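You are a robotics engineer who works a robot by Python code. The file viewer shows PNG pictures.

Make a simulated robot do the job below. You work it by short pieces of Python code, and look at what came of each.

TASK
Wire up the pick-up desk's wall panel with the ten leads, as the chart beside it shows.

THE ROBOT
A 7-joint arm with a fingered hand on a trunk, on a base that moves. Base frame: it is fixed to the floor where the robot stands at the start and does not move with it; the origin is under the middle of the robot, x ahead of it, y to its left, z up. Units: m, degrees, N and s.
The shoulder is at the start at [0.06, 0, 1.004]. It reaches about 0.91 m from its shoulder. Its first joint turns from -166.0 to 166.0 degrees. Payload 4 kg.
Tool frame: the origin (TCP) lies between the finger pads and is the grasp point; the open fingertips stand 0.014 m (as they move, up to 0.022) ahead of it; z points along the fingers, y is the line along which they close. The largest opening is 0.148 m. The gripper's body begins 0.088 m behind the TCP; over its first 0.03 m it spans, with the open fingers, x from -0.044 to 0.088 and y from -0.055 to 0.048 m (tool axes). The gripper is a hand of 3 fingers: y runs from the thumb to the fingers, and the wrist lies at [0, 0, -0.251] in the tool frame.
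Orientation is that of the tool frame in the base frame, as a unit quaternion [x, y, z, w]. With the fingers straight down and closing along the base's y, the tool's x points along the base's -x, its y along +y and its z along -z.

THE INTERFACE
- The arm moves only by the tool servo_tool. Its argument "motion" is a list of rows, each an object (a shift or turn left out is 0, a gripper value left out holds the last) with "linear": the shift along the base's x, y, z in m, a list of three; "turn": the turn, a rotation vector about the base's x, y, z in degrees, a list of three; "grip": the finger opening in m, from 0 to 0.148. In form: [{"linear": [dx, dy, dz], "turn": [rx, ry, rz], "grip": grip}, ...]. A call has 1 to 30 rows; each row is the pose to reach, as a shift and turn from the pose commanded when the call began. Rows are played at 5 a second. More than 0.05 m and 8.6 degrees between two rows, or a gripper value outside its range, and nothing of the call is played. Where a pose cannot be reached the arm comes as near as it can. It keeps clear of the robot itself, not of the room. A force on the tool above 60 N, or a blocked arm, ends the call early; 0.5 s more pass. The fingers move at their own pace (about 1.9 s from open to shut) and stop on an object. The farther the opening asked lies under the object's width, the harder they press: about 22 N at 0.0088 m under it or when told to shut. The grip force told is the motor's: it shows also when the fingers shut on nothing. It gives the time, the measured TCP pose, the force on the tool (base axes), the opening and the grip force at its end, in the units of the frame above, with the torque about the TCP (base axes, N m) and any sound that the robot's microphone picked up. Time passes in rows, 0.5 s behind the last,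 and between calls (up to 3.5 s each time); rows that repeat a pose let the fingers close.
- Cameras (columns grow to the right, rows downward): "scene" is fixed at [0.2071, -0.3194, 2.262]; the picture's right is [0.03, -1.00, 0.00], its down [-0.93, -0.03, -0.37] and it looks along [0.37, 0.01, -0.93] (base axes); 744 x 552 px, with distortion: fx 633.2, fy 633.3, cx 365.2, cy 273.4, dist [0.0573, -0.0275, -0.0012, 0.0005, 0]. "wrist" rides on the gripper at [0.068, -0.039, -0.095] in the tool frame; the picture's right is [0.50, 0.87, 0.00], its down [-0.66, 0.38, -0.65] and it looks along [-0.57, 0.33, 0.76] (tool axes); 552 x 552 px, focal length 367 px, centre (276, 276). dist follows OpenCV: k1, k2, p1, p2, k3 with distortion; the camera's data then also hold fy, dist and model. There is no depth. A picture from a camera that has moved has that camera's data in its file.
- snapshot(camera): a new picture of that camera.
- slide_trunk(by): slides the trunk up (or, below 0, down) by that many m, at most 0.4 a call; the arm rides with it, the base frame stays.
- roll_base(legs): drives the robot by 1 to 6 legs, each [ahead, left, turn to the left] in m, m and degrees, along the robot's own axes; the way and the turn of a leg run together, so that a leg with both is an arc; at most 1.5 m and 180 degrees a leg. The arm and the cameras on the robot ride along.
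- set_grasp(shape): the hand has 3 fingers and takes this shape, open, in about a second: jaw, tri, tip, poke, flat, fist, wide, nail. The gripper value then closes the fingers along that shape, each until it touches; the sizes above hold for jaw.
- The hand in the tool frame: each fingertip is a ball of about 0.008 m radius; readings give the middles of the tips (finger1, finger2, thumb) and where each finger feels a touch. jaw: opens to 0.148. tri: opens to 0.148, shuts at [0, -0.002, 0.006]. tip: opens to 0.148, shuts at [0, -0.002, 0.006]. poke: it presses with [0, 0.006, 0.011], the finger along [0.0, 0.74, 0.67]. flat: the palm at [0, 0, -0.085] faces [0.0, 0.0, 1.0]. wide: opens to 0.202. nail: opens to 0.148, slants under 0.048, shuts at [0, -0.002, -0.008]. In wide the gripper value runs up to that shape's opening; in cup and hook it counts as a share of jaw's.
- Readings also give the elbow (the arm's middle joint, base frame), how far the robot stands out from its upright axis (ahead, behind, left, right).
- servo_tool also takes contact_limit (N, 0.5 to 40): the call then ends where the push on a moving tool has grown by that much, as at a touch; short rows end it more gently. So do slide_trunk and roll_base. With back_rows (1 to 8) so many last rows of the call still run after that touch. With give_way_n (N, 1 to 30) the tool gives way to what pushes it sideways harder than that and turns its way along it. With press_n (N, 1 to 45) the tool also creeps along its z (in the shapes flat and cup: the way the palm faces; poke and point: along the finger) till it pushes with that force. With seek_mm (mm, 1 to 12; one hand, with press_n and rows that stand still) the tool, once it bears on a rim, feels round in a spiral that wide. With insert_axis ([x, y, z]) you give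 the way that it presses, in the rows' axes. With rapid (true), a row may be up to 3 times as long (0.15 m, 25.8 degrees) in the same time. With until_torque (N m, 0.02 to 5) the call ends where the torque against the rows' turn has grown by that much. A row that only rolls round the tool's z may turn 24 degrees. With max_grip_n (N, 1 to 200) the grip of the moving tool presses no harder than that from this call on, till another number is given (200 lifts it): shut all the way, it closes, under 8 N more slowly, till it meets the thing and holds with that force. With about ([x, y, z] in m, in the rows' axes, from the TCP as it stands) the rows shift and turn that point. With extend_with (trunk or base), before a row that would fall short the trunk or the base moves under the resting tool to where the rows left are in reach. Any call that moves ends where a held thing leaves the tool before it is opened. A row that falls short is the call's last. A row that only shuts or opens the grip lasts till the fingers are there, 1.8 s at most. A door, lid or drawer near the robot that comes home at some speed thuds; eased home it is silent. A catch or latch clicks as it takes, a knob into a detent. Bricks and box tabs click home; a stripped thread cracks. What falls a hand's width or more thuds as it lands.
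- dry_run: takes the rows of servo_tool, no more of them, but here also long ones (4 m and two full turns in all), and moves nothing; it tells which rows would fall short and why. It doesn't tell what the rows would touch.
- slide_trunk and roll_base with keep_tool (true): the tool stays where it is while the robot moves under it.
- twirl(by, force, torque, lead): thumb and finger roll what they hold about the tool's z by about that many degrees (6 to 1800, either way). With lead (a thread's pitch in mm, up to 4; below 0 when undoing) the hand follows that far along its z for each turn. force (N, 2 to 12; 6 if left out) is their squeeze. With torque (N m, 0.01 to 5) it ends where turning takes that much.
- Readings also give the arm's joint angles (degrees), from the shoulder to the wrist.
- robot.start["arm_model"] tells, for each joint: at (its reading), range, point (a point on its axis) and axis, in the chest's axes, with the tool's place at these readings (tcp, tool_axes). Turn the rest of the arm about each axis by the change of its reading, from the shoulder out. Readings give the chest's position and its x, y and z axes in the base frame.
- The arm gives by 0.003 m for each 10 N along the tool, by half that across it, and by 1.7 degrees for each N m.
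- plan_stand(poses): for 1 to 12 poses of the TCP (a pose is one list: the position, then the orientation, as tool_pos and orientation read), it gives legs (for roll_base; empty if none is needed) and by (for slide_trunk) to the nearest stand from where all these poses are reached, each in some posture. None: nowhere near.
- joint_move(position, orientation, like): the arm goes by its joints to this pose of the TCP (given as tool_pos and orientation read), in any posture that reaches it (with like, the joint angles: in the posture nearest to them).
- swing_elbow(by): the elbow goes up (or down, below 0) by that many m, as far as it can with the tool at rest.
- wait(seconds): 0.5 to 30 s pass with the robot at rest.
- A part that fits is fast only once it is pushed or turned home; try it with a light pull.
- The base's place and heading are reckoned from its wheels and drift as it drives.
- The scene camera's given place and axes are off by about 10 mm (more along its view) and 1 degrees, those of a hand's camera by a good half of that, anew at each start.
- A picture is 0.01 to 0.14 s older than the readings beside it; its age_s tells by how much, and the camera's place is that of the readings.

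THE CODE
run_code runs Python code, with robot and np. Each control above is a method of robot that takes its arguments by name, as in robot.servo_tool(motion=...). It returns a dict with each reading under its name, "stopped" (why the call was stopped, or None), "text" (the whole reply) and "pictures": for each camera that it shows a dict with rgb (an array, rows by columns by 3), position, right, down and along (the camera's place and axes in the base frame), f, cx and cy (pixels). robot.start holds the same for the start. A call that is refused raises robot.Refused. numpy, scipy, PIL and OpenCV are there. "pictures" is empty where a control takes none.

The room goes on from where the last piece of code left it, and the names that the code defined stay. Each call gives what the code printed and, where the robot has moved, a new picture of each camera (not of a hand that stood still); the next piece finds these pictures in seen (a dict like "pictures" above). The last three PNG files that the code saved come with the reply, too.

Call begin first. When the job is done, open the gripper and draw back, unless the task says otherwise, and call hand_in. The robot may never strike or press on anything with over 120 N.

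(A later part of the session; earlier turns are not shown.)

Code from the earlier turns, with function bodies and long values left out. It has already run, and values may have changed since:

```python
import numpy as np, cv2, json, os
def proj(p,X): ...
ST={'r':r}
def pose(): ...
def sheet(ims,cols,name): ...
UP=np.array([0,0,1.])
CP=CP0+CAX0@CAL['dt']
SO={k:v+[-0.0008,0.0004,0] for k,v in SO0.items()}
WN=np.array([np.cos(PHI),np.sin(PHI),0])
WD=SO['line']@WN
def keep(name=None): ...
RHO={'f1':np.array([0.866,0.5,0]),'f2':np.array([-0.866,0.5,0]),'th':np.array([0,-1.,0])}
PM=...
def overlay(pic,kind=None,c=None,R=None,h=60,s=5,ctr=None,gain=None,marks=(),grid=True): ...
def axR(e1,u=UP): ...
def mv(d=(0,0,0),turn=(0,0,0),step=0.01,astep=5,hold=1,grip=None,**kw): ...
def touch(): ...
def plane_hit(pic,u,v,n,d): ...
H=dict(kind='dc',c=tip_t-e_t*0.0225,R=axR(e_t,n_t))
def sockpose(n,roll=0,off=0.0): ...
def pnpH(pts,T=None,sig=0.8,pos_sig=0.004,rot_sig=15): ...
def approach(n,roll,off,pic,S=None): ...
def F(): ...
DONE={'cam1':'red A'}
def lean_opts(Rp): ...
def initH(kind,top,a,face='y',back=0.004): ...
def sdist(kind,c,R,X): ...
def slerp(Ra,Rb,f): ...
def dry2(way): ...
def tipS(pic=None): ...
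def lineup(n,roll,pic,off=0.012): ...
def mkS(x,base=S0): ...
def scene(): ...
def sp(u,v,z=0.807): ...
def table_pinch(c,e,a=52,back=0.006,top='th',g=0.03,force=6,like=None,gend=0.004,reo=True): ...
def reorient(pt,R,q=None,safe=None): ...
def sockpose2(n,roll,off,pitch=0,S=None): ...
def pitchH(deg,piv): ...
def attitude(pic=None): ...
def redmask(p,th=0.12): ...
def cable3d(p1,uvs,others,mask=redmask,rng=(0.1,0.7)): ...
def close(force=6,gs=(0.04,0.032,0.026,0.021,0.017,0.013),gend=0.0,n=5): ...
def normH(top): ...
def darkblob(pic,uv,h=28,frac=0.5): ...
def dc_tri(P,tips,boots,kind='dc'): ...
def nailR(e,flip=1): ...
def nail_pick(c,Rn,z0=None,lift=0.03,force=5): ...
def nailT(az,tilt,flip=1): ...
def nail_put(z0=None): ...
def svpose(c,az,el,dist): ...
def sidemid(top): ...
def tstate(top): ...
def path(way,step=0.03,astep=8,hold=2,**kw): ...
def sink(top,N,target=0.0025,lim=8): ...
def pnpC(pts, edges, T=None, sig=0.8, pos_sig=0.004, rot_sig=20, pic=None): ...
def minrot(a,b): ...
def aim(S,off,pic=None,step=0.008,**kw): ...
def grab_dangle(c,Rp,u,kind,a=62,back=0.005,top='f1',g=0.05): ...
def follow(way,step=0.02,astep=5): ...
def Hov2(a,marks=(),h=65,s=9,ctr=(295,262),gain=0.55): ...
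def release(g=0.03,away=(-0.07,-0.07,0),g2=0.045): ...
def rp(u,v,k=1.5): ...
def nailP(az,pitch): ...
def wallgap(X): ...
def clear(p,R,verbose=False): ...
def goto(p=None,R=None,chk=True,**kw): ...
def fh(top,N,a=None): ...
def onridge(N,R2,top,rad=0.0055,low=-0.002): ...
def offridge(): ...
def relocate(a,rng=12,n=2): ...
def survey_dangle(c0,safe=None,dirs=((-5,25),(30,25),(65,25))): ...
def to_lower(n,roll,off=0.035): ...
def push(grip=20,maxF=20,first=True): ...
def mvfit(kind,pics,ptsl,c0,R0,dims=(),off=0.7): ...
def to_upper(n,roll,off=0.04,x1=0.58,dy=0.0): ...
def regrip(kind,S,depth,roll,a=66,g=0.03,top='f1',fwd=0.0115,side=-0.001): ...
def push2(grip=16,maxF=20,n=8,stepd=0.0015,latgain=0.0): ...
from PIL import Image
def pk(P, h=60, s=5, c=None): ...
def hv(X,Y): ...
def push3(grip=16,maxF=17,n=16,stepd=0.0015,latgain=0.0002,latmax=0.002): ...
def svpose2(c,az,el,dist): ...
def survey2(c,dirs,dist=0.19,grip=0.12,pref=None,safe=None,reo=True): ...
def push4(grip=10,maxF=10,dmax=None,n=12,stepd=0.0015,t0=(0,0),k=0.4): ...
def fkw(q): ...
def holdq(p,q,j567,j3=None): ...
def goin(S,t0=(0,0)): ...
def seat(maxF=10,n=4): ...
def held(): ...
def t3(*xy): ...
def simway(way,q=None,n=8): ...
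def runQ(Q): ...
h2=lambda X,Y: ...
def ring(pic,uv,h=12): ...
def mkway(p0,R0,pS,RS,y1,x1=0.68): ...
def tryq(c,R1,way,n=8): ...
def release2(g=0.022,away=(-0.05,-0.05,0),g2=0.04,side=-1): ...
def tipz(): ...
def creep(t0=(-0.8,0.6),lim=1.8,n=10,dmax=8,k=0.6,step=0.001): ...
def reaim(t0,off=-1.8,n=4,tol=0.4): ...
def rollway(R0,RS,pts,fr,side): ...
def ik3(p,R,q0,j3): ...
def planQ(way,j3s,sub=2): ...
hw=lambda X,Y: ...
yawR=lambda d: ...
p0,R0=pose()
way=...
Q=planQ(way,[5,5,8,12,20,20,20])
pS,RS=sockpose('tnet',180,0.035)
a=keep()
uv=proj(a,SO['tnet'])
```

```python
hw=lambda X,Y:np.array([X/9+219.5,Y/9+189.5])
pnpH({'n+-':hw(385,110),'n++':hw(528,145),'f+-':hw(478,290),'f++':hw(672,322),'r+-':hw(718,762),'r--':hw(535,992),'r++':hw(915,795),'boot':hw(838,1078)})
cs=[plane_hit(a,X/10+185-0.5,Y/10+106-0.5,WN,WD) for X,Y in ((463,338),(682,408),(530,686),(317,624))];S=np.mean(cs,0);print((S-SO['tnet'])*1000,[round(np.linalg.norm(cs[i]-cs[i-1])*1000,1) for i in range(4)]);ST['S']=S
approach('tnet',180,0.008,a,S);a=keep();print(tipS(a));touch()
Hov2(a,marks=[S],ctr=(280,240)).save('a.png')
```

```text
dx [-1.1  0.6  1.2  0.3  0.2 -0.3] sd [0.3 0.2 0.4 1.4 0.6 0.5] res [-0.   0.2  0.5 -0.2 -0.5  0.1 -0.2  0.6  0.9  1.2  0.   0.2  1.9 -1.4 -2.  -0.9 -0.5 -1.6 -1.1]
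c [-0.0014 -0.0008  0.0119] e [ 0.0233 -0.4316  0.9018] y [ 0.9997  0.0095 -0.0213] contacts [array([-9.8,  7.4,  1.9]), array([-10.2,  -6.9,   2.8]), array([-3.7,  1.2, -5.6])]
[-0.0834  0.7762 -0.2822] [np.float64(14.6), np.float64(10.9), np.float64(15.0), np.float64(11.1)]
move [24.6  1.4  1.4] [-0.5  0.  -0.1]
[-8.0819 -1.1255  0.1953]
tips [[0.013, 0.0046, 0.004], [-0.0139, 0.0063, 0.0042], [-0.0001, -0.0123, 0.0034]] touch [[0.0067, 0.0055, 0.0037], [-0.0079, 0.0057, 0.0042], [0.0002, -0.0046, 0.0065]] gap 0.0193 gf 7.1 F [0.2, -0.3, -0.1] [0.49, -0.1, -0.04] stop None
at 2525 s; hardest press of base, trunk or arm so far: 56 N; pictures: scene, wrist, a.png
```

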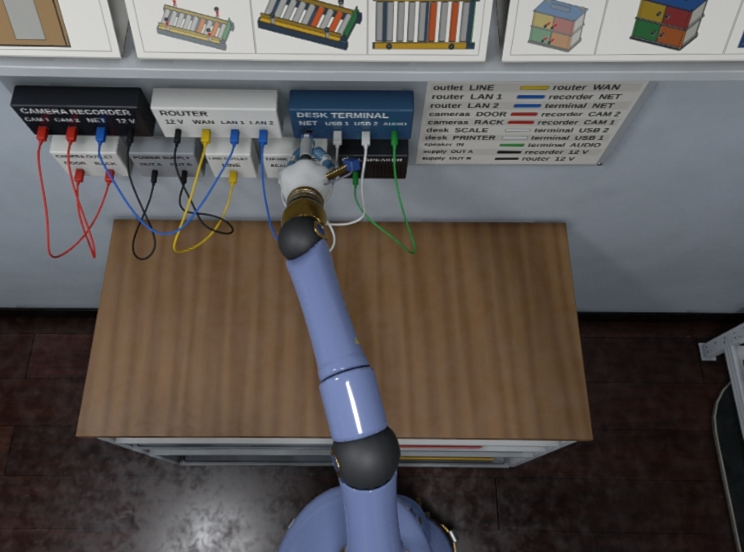

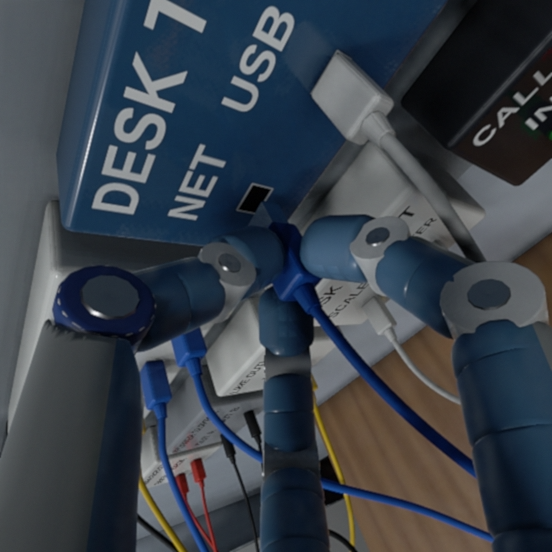

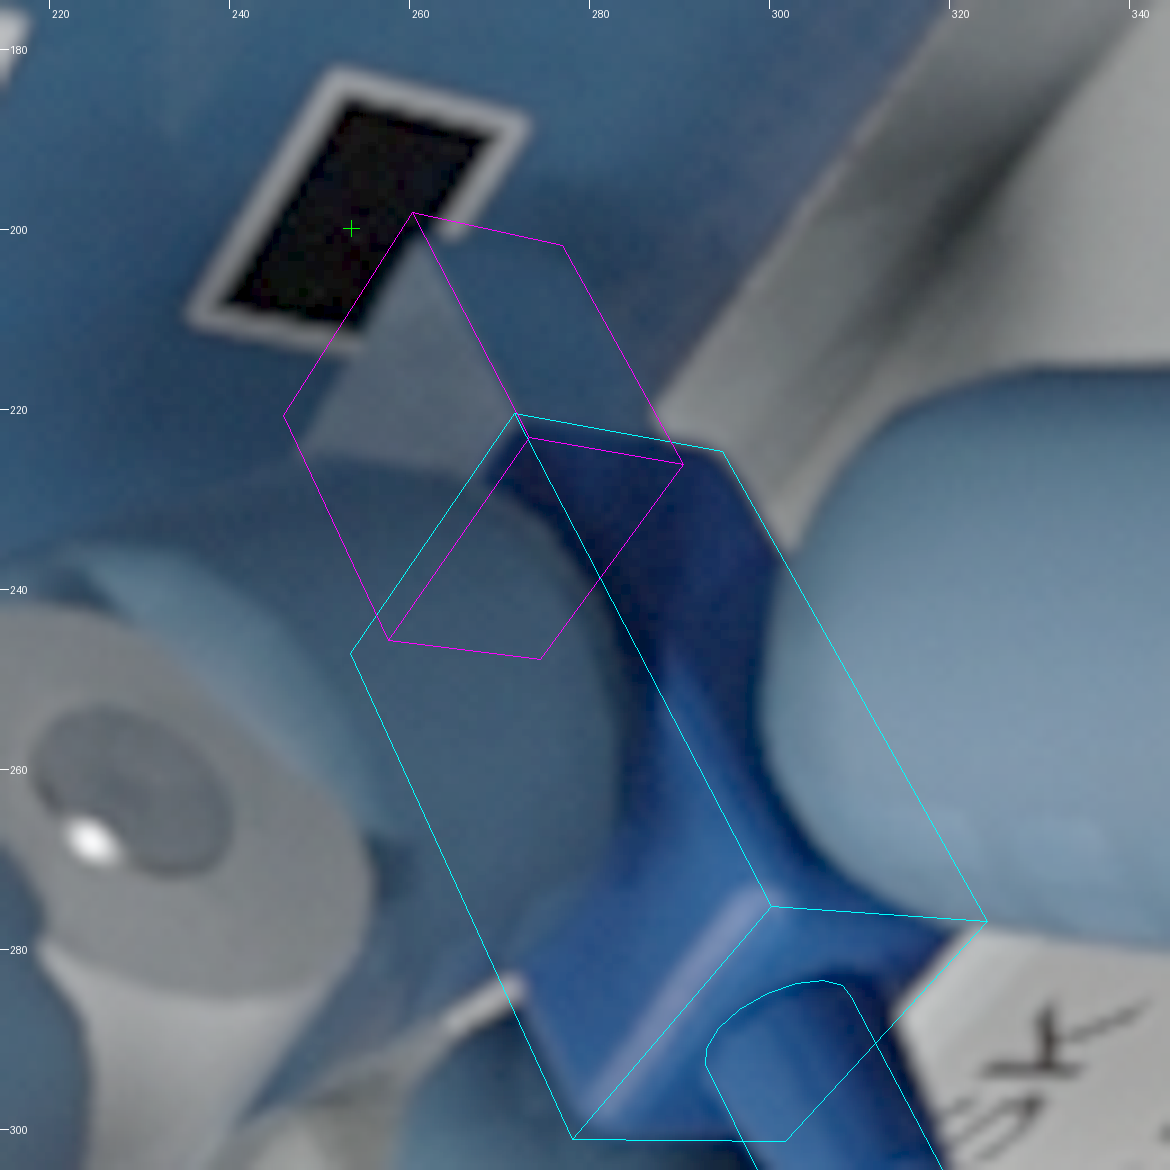

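```python
hw=lambda X,Y:np.array([X/9+214.5,Y/9+174.5])
S2=np.mean([plane_hit(a,*hw(X,Y),WN,WD) for X,Y in ((532,120),(183,318))],0);print((S2-S)*1000);S=S2;ST['S']=S
a=reaim((0,0),off=-2.5)
r=mv(WN*0.009,step=0.001,contact_limit=2.5);b=keep();print(tipS(b),F(),r['stopped']);touch()
sheet([Hov2(a,marks=[S],ctr=(275,235),h=55,s=8),Hov2(b,marks=[S],ctr=(275,235),h=55,s=8)],2,'a.png')
```

```text
[ 0.0545 -0.5069  0.0501]
aim [-3.  -0.3 -0.1] [0.1 0.3 0. ]
[ 3.9806  0.6533 -0.2097] [-0.8 -1.1 -0.4] stopped in row 9: the force on the tool changed by as much as was asked; the commanded pose now lies on the row's line, as far along as the tool got
tips [[0.013, 0.0046, 0.004], [-0.0139, 0.0063, 0.0042], [-0.0001, -0.0123, 0.0034]] touch [[0.0069, 0.0061, 0.0036], [-0.0077, 0.006, 0.0042], [0.0003, -0.0047, 0.006]] gap 0.0192 gf 6.9 F [-0.7, -1.2, -0.4] None stop stopped in row 9: the force on the tool changed by as much as was asked; the commanded pose now lies on the row's line, as far along as the tool got
at 2528 s; hardest press of base, trunk or arm so far: 56 N; pictures: scene, wrist, a.png
```

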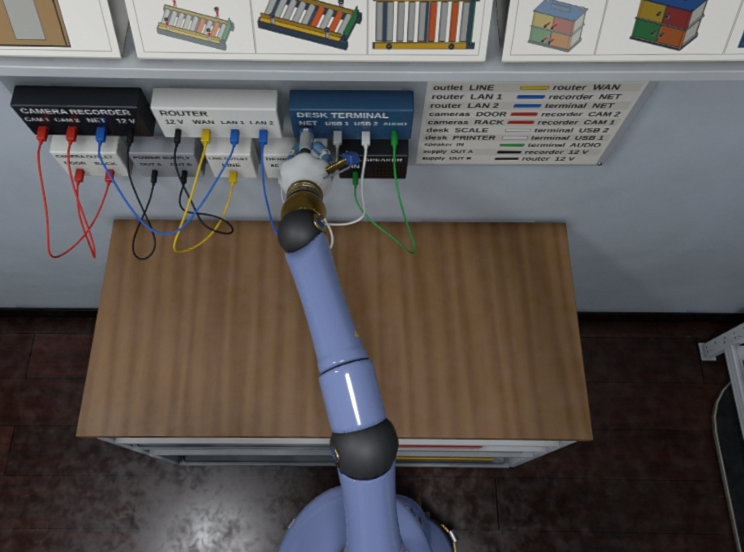

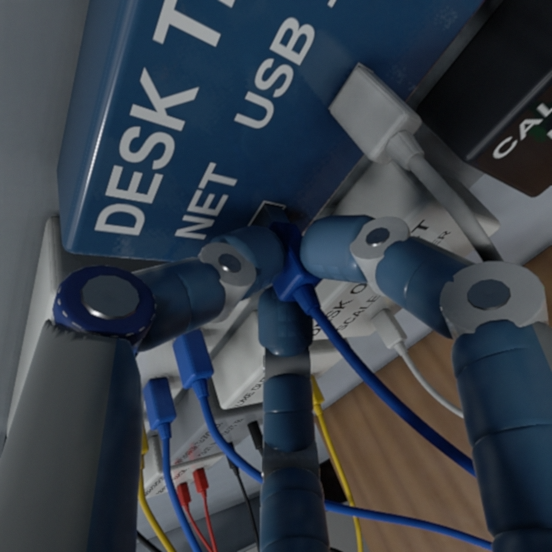

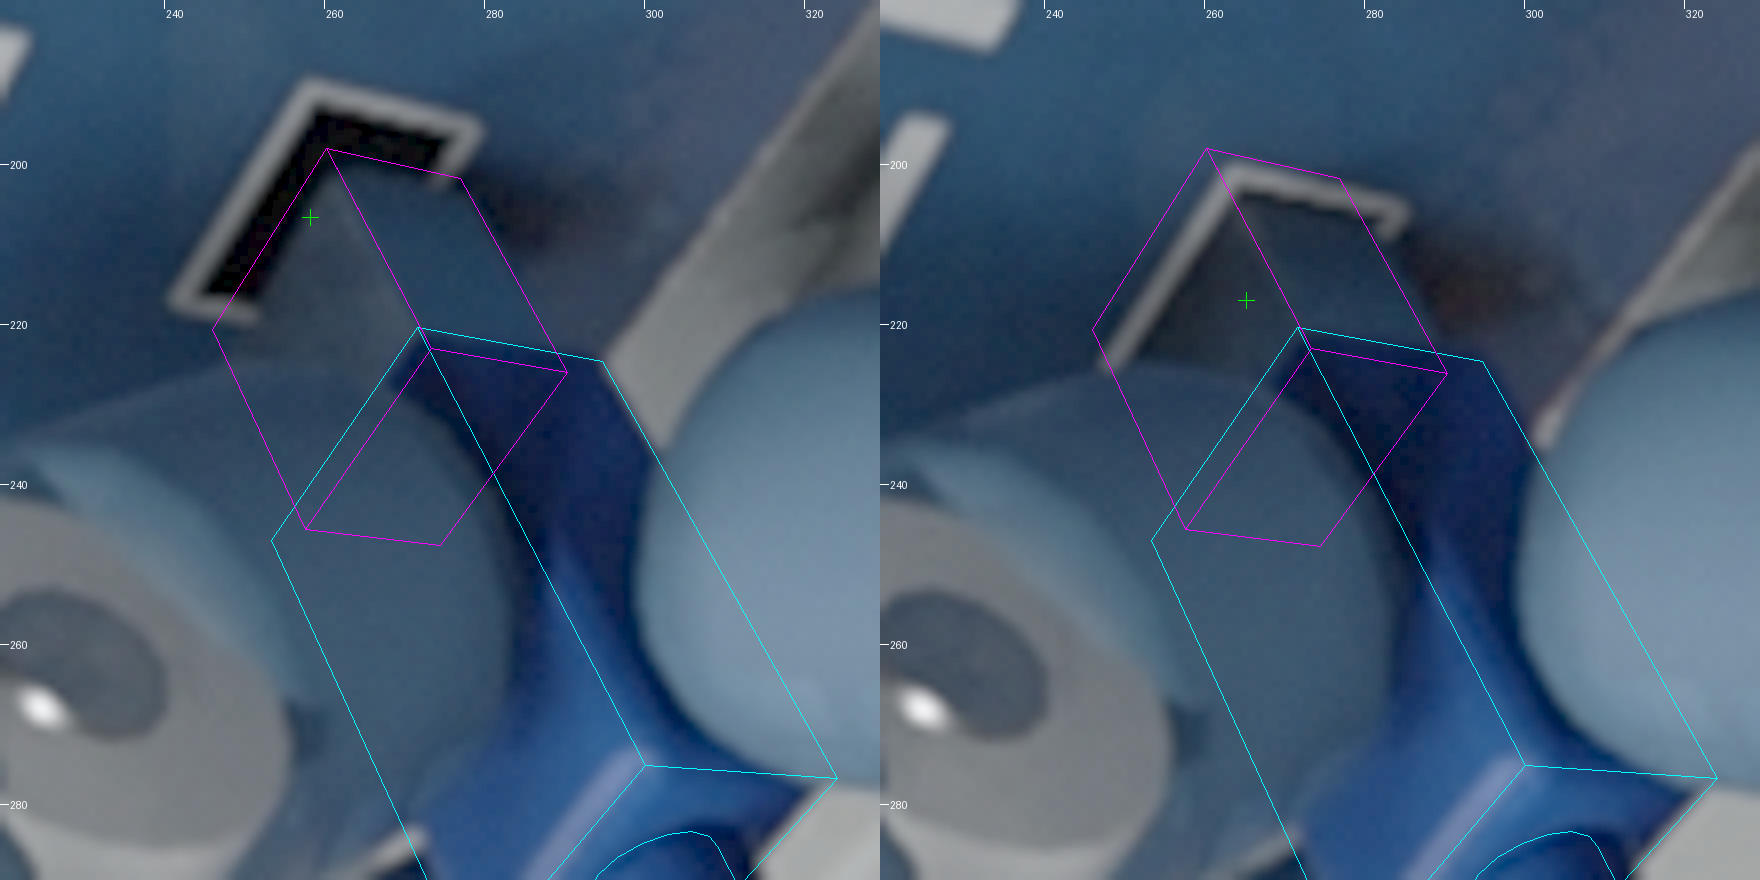

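```python
ok,b=push4(grip=14,maxF=17,t0=(0.3,0.0),n=16,dmax=18,k=0.3)
print(ok);Hov2(b,marks=[S],ctr=(285,255)).save('a.png')
```

```text
start [ 4.7  1.1 -0.6] [-0.4 -0.5 -0.3]
0 [ 5.   1.2 -0.4] [-3.4 -1.4 -0.7] 14.6 []  [[7.5, 5.1, 4.1], [-8.1, 4.2, 4.0], [0.0, -4.2, 5.2]]
1 [5.3 1.2 0.7] [-4.1 -0.3 -0.4] 14.3 []  [[7.5, 4.9, 3.9], [-8.4, 3.7, 3.8], [0.3, -3.6, 4.5]]
2 [6.9 1.  0.4] [-2.9  0.  -0.5] 14.5 []  [[7.3, 5.5, 4.4], [-7.8, 6.8, 4.1], [-0.5, -4.3, 5.5]]
3 [8.3 0.9 1.7] [-4.4 -0.  -0.7] 14.0 []  [[6.8, 5.7, 3.9], [-7.4, 6.5, 4.3], [0.8, -3.2, 5.1]]
4 [7.9 1.1 0.7] [-5.4 -0.2  0.4] 14.1 []  [[7.0, 5.4, 3.4], [-7.2, 6.2, 4.0], [-0.5, -3.7, 5.4]]
5 [9.7 0.9 0.8] [-6.8 -1.   0.1] 13.8 []  [[7.2, 6.2, 3.7], [-7.7, 6.5, 3.7], [0.7, -2.8, 4.7]]
6 [10.2  0.   1.9] [-9.5 -0.7 -0.4] 13.8 []  [[7.2, 6.2, 4.4], [-8.2, 7.1, 4.0], [0.3, -3.0, 4.9]]
7 [11.4  0.3  1.4] [-11.2   0.3   0.2] 13.9 []  [[7.8, 6.0, 4.2], [-8.7, 7.4, 3.6], [-0.1, -3.4, 4.4]]
8 [11.9  0.4  1.3] [-11.8  -0.7   1.3] 13.7 []  [[6.6, 6.1, 3.1], [-7.7, 7.0, 3.9], [0.0, -2.6, 3.8]]
9 [15.7  0.7 -0.1] [-8.9  0.1 -0.5] 14.0 ['heard: snap']  [[6.0, 5.9, 2.7], [-8.3, 6.4, 4.3], [-0.2, -2.6, 3.3]]
seated [14.9  0.3  0.2] [-5.1 -0.4  0.5]
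True
at 2538 s; hardest press of base, trunk or arm so far: 56 N; pictures: scene, wrist, a.png
```

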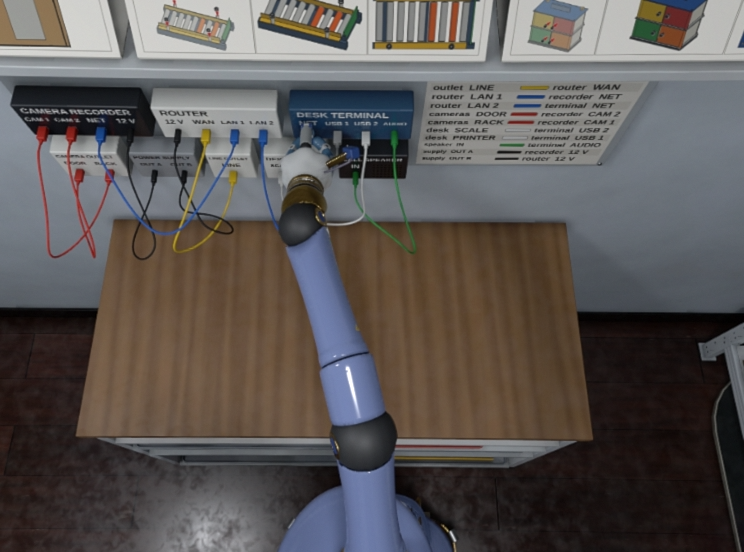

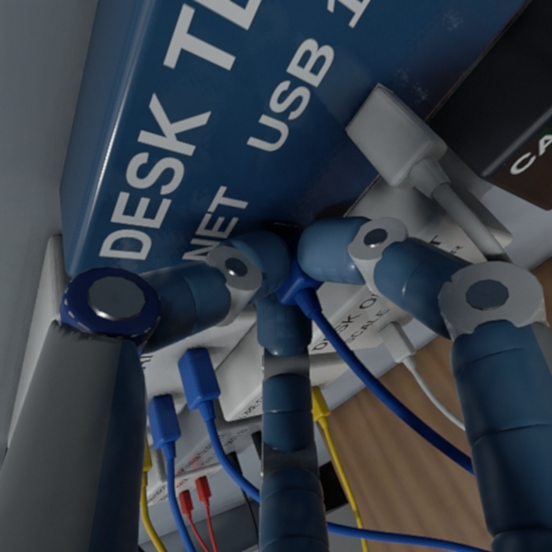

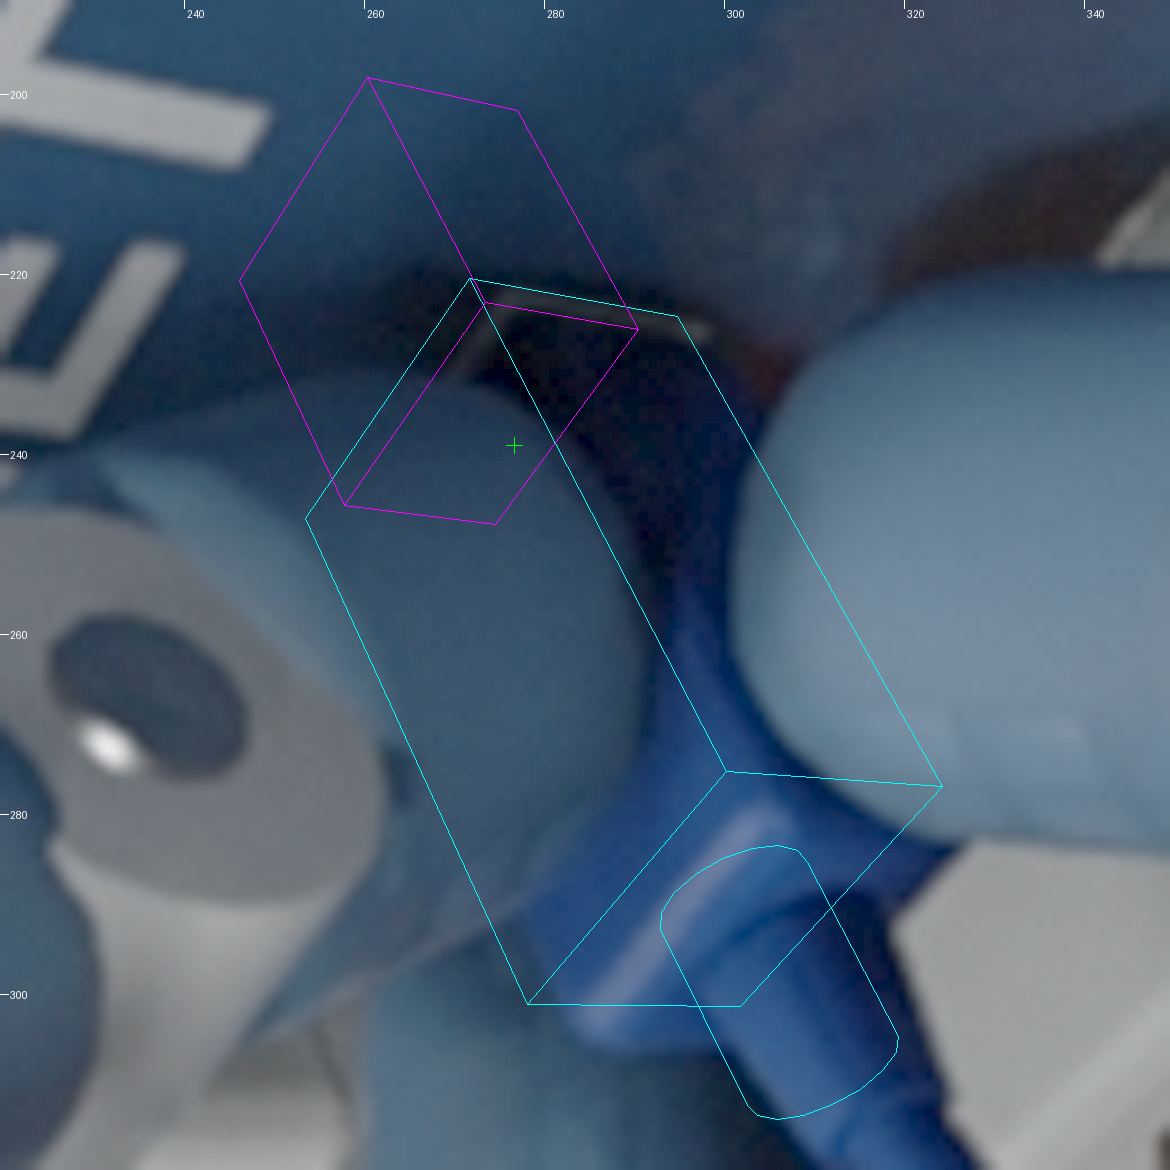

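```python
seat(12,n=4);DONE['tnet']='blue2'
j,k=release2(g=0.025,away=(-0.05,0,0.045),g2=0.028)
sheet([overlay(j,ctr=proj(j,S),h=75,s=6,gain=0.6),overlay(k,ctr=proj(k,S),h=75,s=6,gain=0.6)],2,'a.png')
print(len(DONE),DONE)
```

```text
[15.1  0.2  1. ] [-6.1  0.3  2. ] []
[15.4  0.3  1.2] [-8.8 -0.1  0.1] []
[14.8  0.2  0.6] [-11.2   0.6  -0.4] []
[15.3  0.2  0.9] [-13.5  -0.2  -0.8] []
eased [-5.   1.6  1.9]
open [0.7 0.4 0.1] [None, [-0.0097, 0.0065, 0.0065], [-0.0007, -0.0059, 0.0049]]
withdrawn None []
20 {'cam1': 'red A', 'rack': 'red A', 'cam2': 'red B', 'door': 'red B', 'r12': 'black 1', 'outa': 'black 1', 'ro12': 'black 2', 'outb': 'black 2', 'usb1': 'w2', 'printer': 'w2', 'usb2': 'w1', 'scale': 'w1', 'audio': 'green', 'spk': 'green', 'wan': 'yellow', 'line': 'yellow', 'lan1': 'blue1', 'rnet': 'blue1', 'lan2': 'blue2', 'tnet': 'blue2'}
at 2548 s; hardest press of base, trunk or arm so far: 56 N; pictures: scene, wrist, a.png
```

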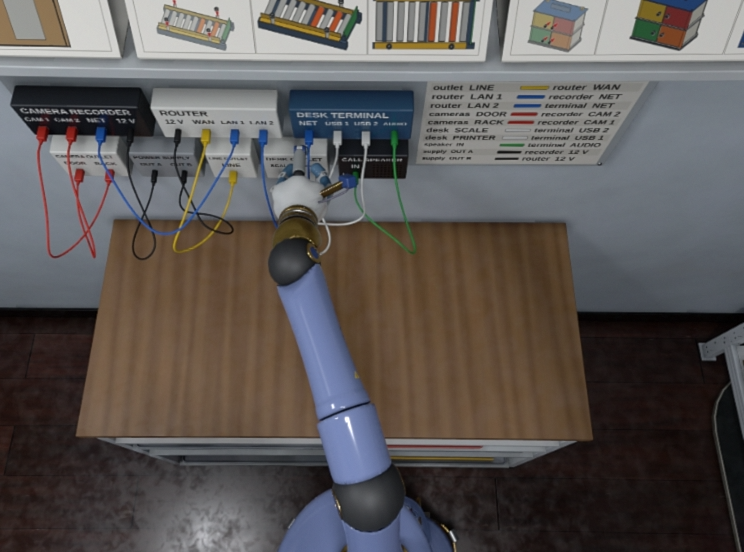

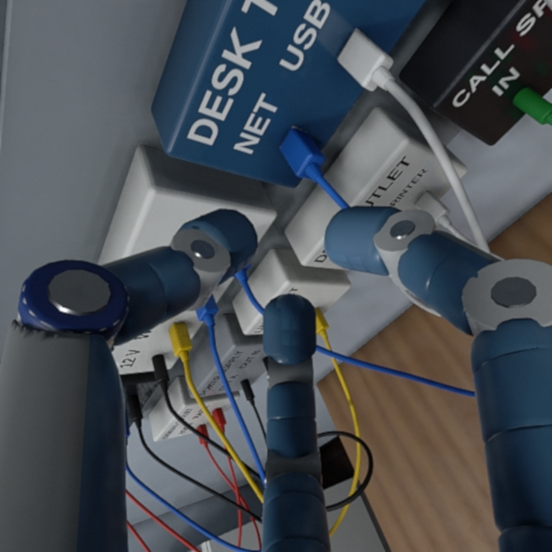

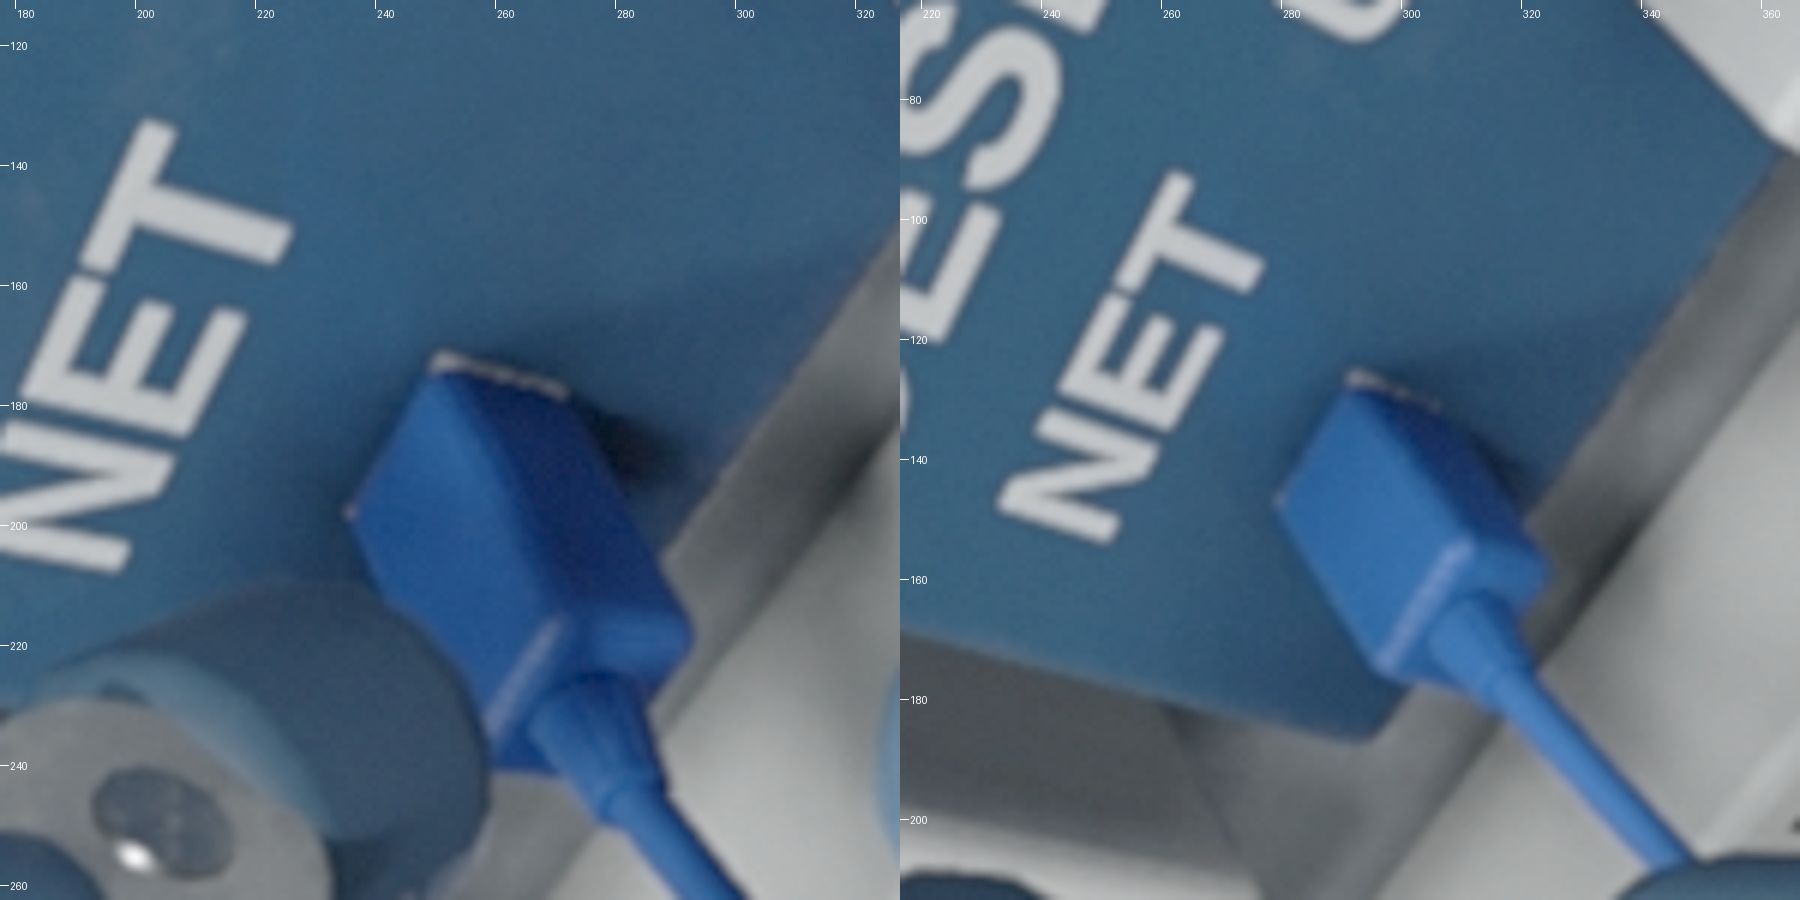

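```python
p0,R0=pose();print(p0)
ims=[];INS={}
for n in ('usb1','usb2','audio'):
    goto(p0+(SO[n]-SO['tnet'])+WN*0.02+[0,0,0.0],R0,step=0.02,hold=2)
    k=keep();INS[n]=k;ims.append(overlay(k,ctr=proj(k,SO[n]-WN*0.008),h=45,s=7,gain=0.8))
sheet(ims,3,'a.png');print(ST['r']['joint angles'])
```

```text
[ 0.7724 -0.1458  1.3313]
[26.5, 19.8, 37.7, 68.5, -17.8, 31.1, -173.6]
at 2551 s; hardest press of base, trunk or arm so far: 56 N; pictures: scene, wrist, a.png
```

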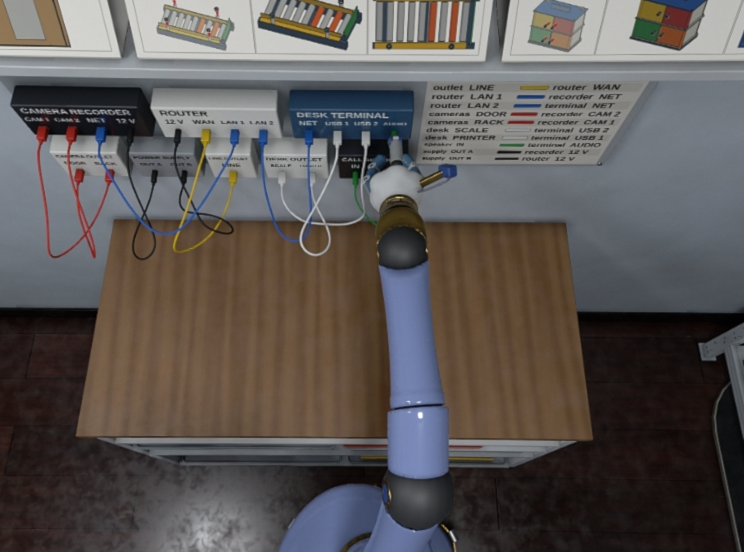

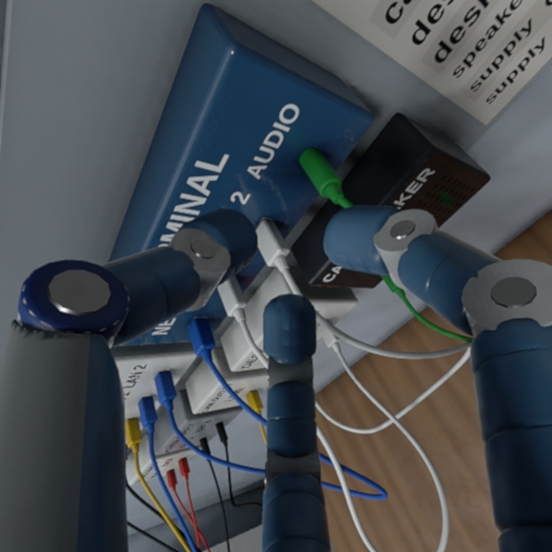

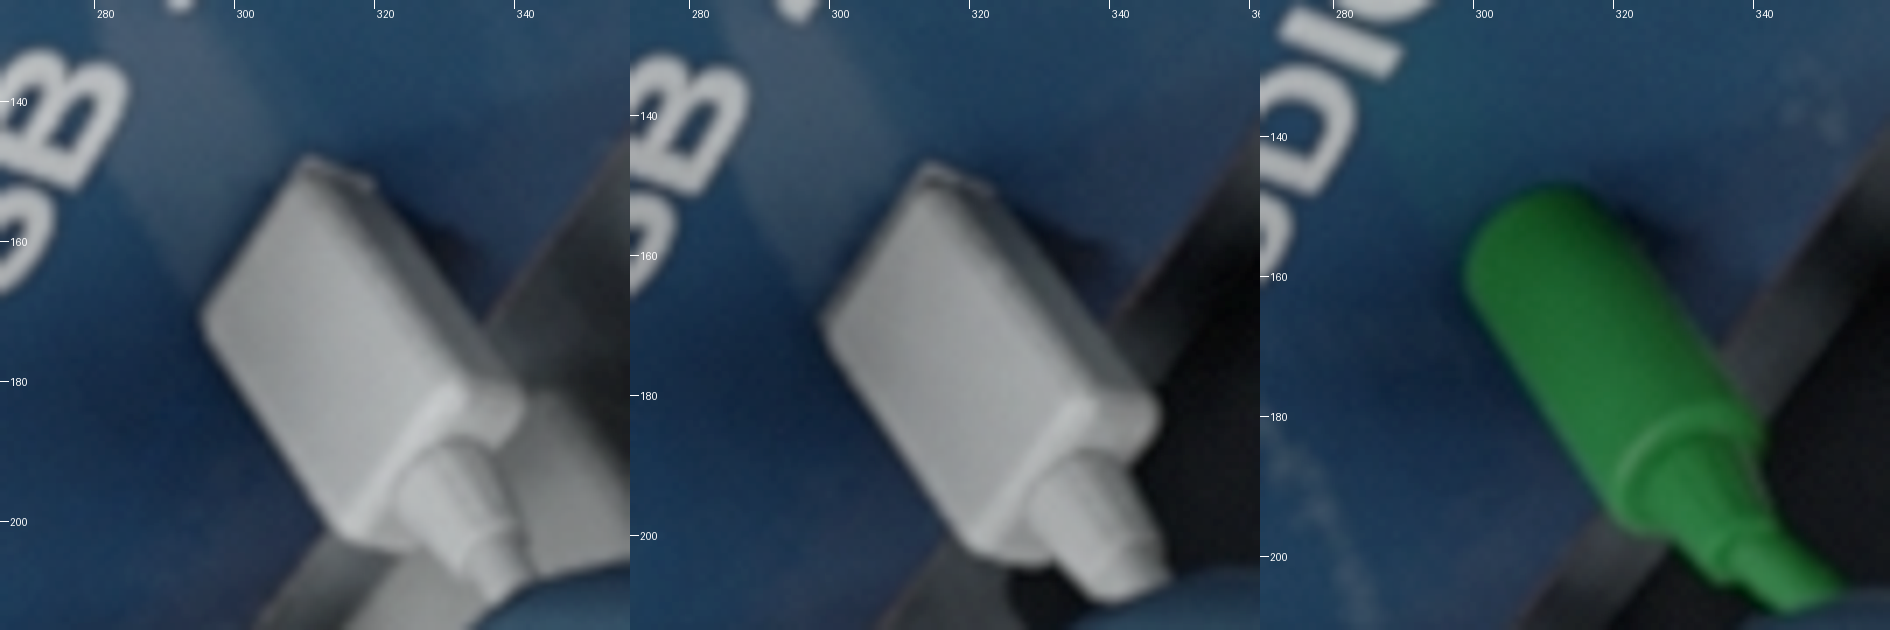

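```python
ims=[];pI,RI=p0.copy(),R0
for n in ('tnet','lan2','lan1','wan','ro12'):
    pt=pI+(SO[n]-SO['tnet'])+WN*0.02
    goto(pt,RI,step=0.025,hold=2)
    k=keep();INS[n]=k;ims.append(overlay(k,ctr=proj(k,SO[n]-WN*0.008),h=45,s=7,gain=0.8))
sheet(ims,3,'a.png');print(ST['r']['joint angles']);print(PM)
```

```text
goto err 0.0428 0.2 [-35.1, 50.0, 26.5, 14.0, -60.0, 63.4, -143.5]
Traceback (most recent call last):
  File "code397", line 4, in <module>
    goto(pt,RI,step=0.025,hold=2)
    ~~~~^^^^^^^^^^^^^^^^^^^^^^^^^
  File "code178", line 22, in goto
    return _goto0(p,R,**kw)
  File "code60", line 20, in goto
    if not soft and (e>0.015 or ea>4): raise RuntimeError('fell short')
                                       ^^^^^^^^^^^^^^^^^^^^^^^^^^^^^^^^
RuntimeError: fell short
at 2557 s; hardest press of base, trunk or arm so far: 56 N; pictures: scene, wrist
```

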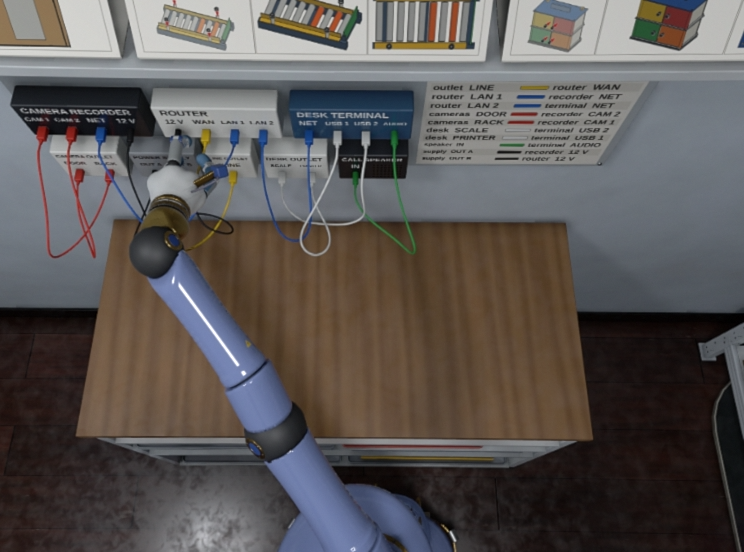

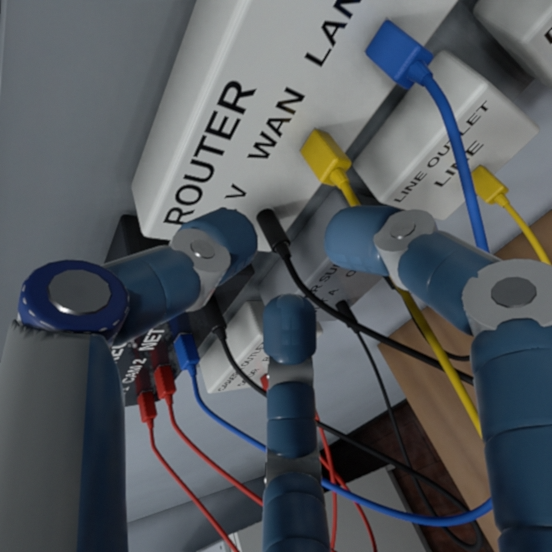

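```python
k=keep();INS['ro12']=k;ims.append(overlay(k,ctr=proj(k,SO['ro12']-WN*0.008),h=45,s=7,gain=0.8))
sheet(ims,3,'a.png');print(PM)
```

```text
{'rj': {'L': 0.025, 'W': 0.0137, 'H': 0.0108, 'Ln': 0.0135, 'Wn': 0.0117, 'Hn': 0.008, 'Lb': 0.008, 'Db': 0.006, 'rnd': False}, 'dc': {'L': 0.025, 'W': 0.011, 'H': 0.011, 'Ln': 0.01, 'Wn': 0.0055, 'Hn': 0.0055, 'Lb': 0.008, 'Db': 0.006, 'rnd': True}, 'usb': {'L': 0.025, 'W': 0.0138, 'H': 0.009, 'Ln': 0.009, 'Wn': 0.012, 'Hn': 0.0046, 'Lb': 0.008, 'Db': 0.006, 'rnd': False, 'ch': 0.0015}, 'jack': {'L': 0.025, 'W': 0.0115, 'H': 0.0115, 'Ln': 0.014, 'Wn': 0.0036, 'Hn': 0.0036, 'Lb': 0.008, 'Db': 0.006, 'rnd': True}}
at 2557 s; hardest press of base, trunk or arm so far: 56 N; pictures: a.png
```

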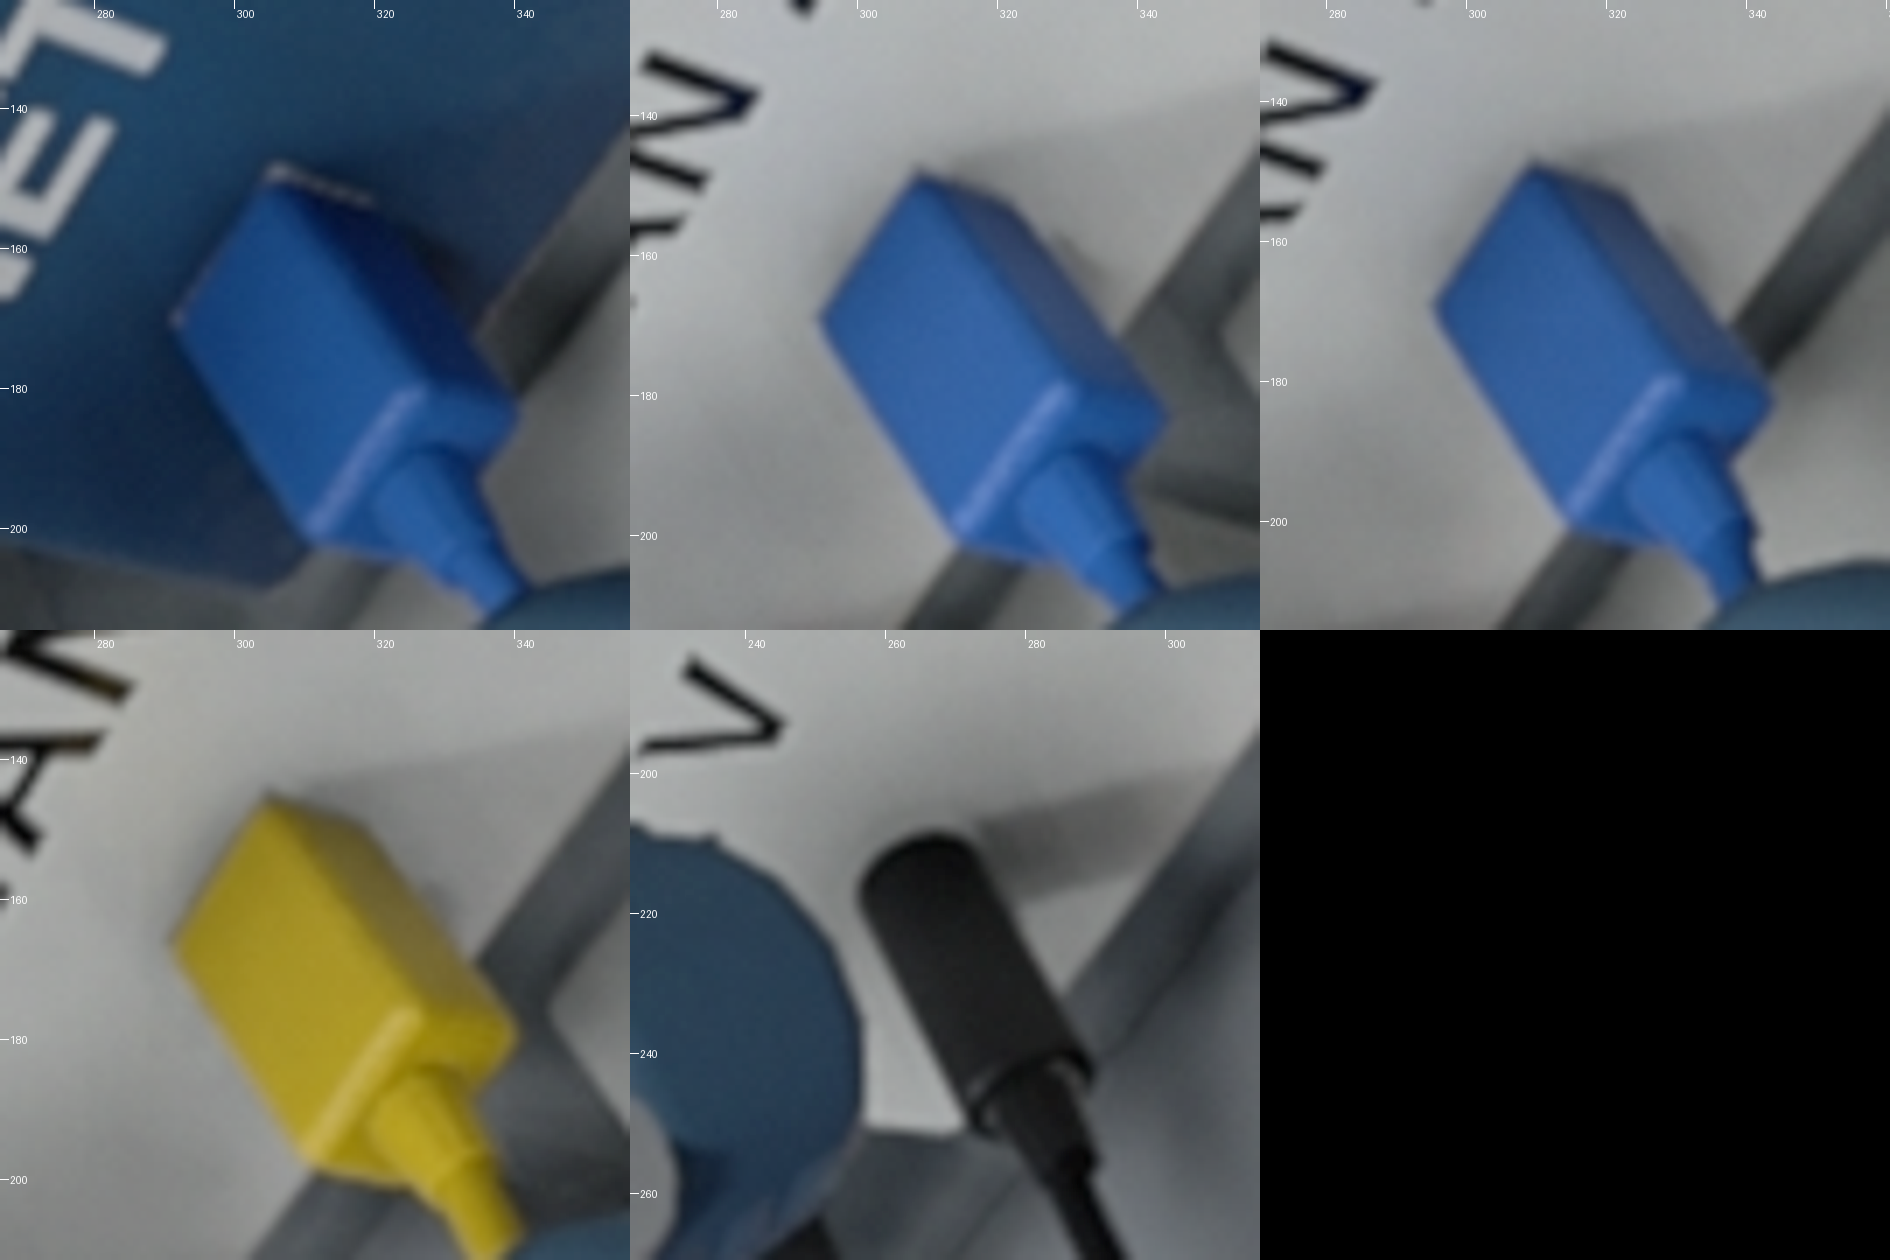

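```python
goto(pI+(SO['usb2']-SO['tnet']),RI,step=0.025,hold=2,grip=0.03)
k=keep();relocate(k,12)
initH('usb','th',64,face='z');H['c']=-RHO['th']*0.004+[0,0,0.0115]
S=SO['usb2'].copy();ST['S']=S
pU,RU=sockpose('usb2',0,-0.008);zt=RU.apply([0,0,1]);print(pU,zt)
simway([(pU-zt*0.03+[0,0,0.008],RU),(pU,RU)])
goto(pU-zt*0.03+[0,0,0.008],RU,step=0.012,hold=2);k=keep()
cU=S+WN*(0.008-0.009-0.0125)
overlay(k,'usb',cU,axR(WN,UP),h=65,s=8,gain=0.8).save('a.png');print(ST['r']['joint angles'])
```

```text
locate n,t,z [ 0.33 -0.03 -0.18 -0.1 ] ncc 0.76 px 16030
locate n,t,z [ 0.14  0.05 -0.09  0.01] ncc 0.76 px 16053
[ 0.8655 -0.2429  1.2883] [ 0.8938  0.0946 -0.4384]
[ 0.839 -0.246  1.309] [  14.   26.   32.   62.  -33.   33. -159.] err 0.0001 min|J6| 30 clear 0.079
[ 0.866 -0.243  1.288] [  11.   31.   31.   58.  -35.   32. -158.] err 0.0002 min|J6| 32 clear 0.053
[13.4, 26.2, 32.3, 61.8, -32.6, 33.5, -159.0]
at 2562 s; hardest press of base, trunk or arm so far: 56 N; pictures: scene, wrist, a.png
```

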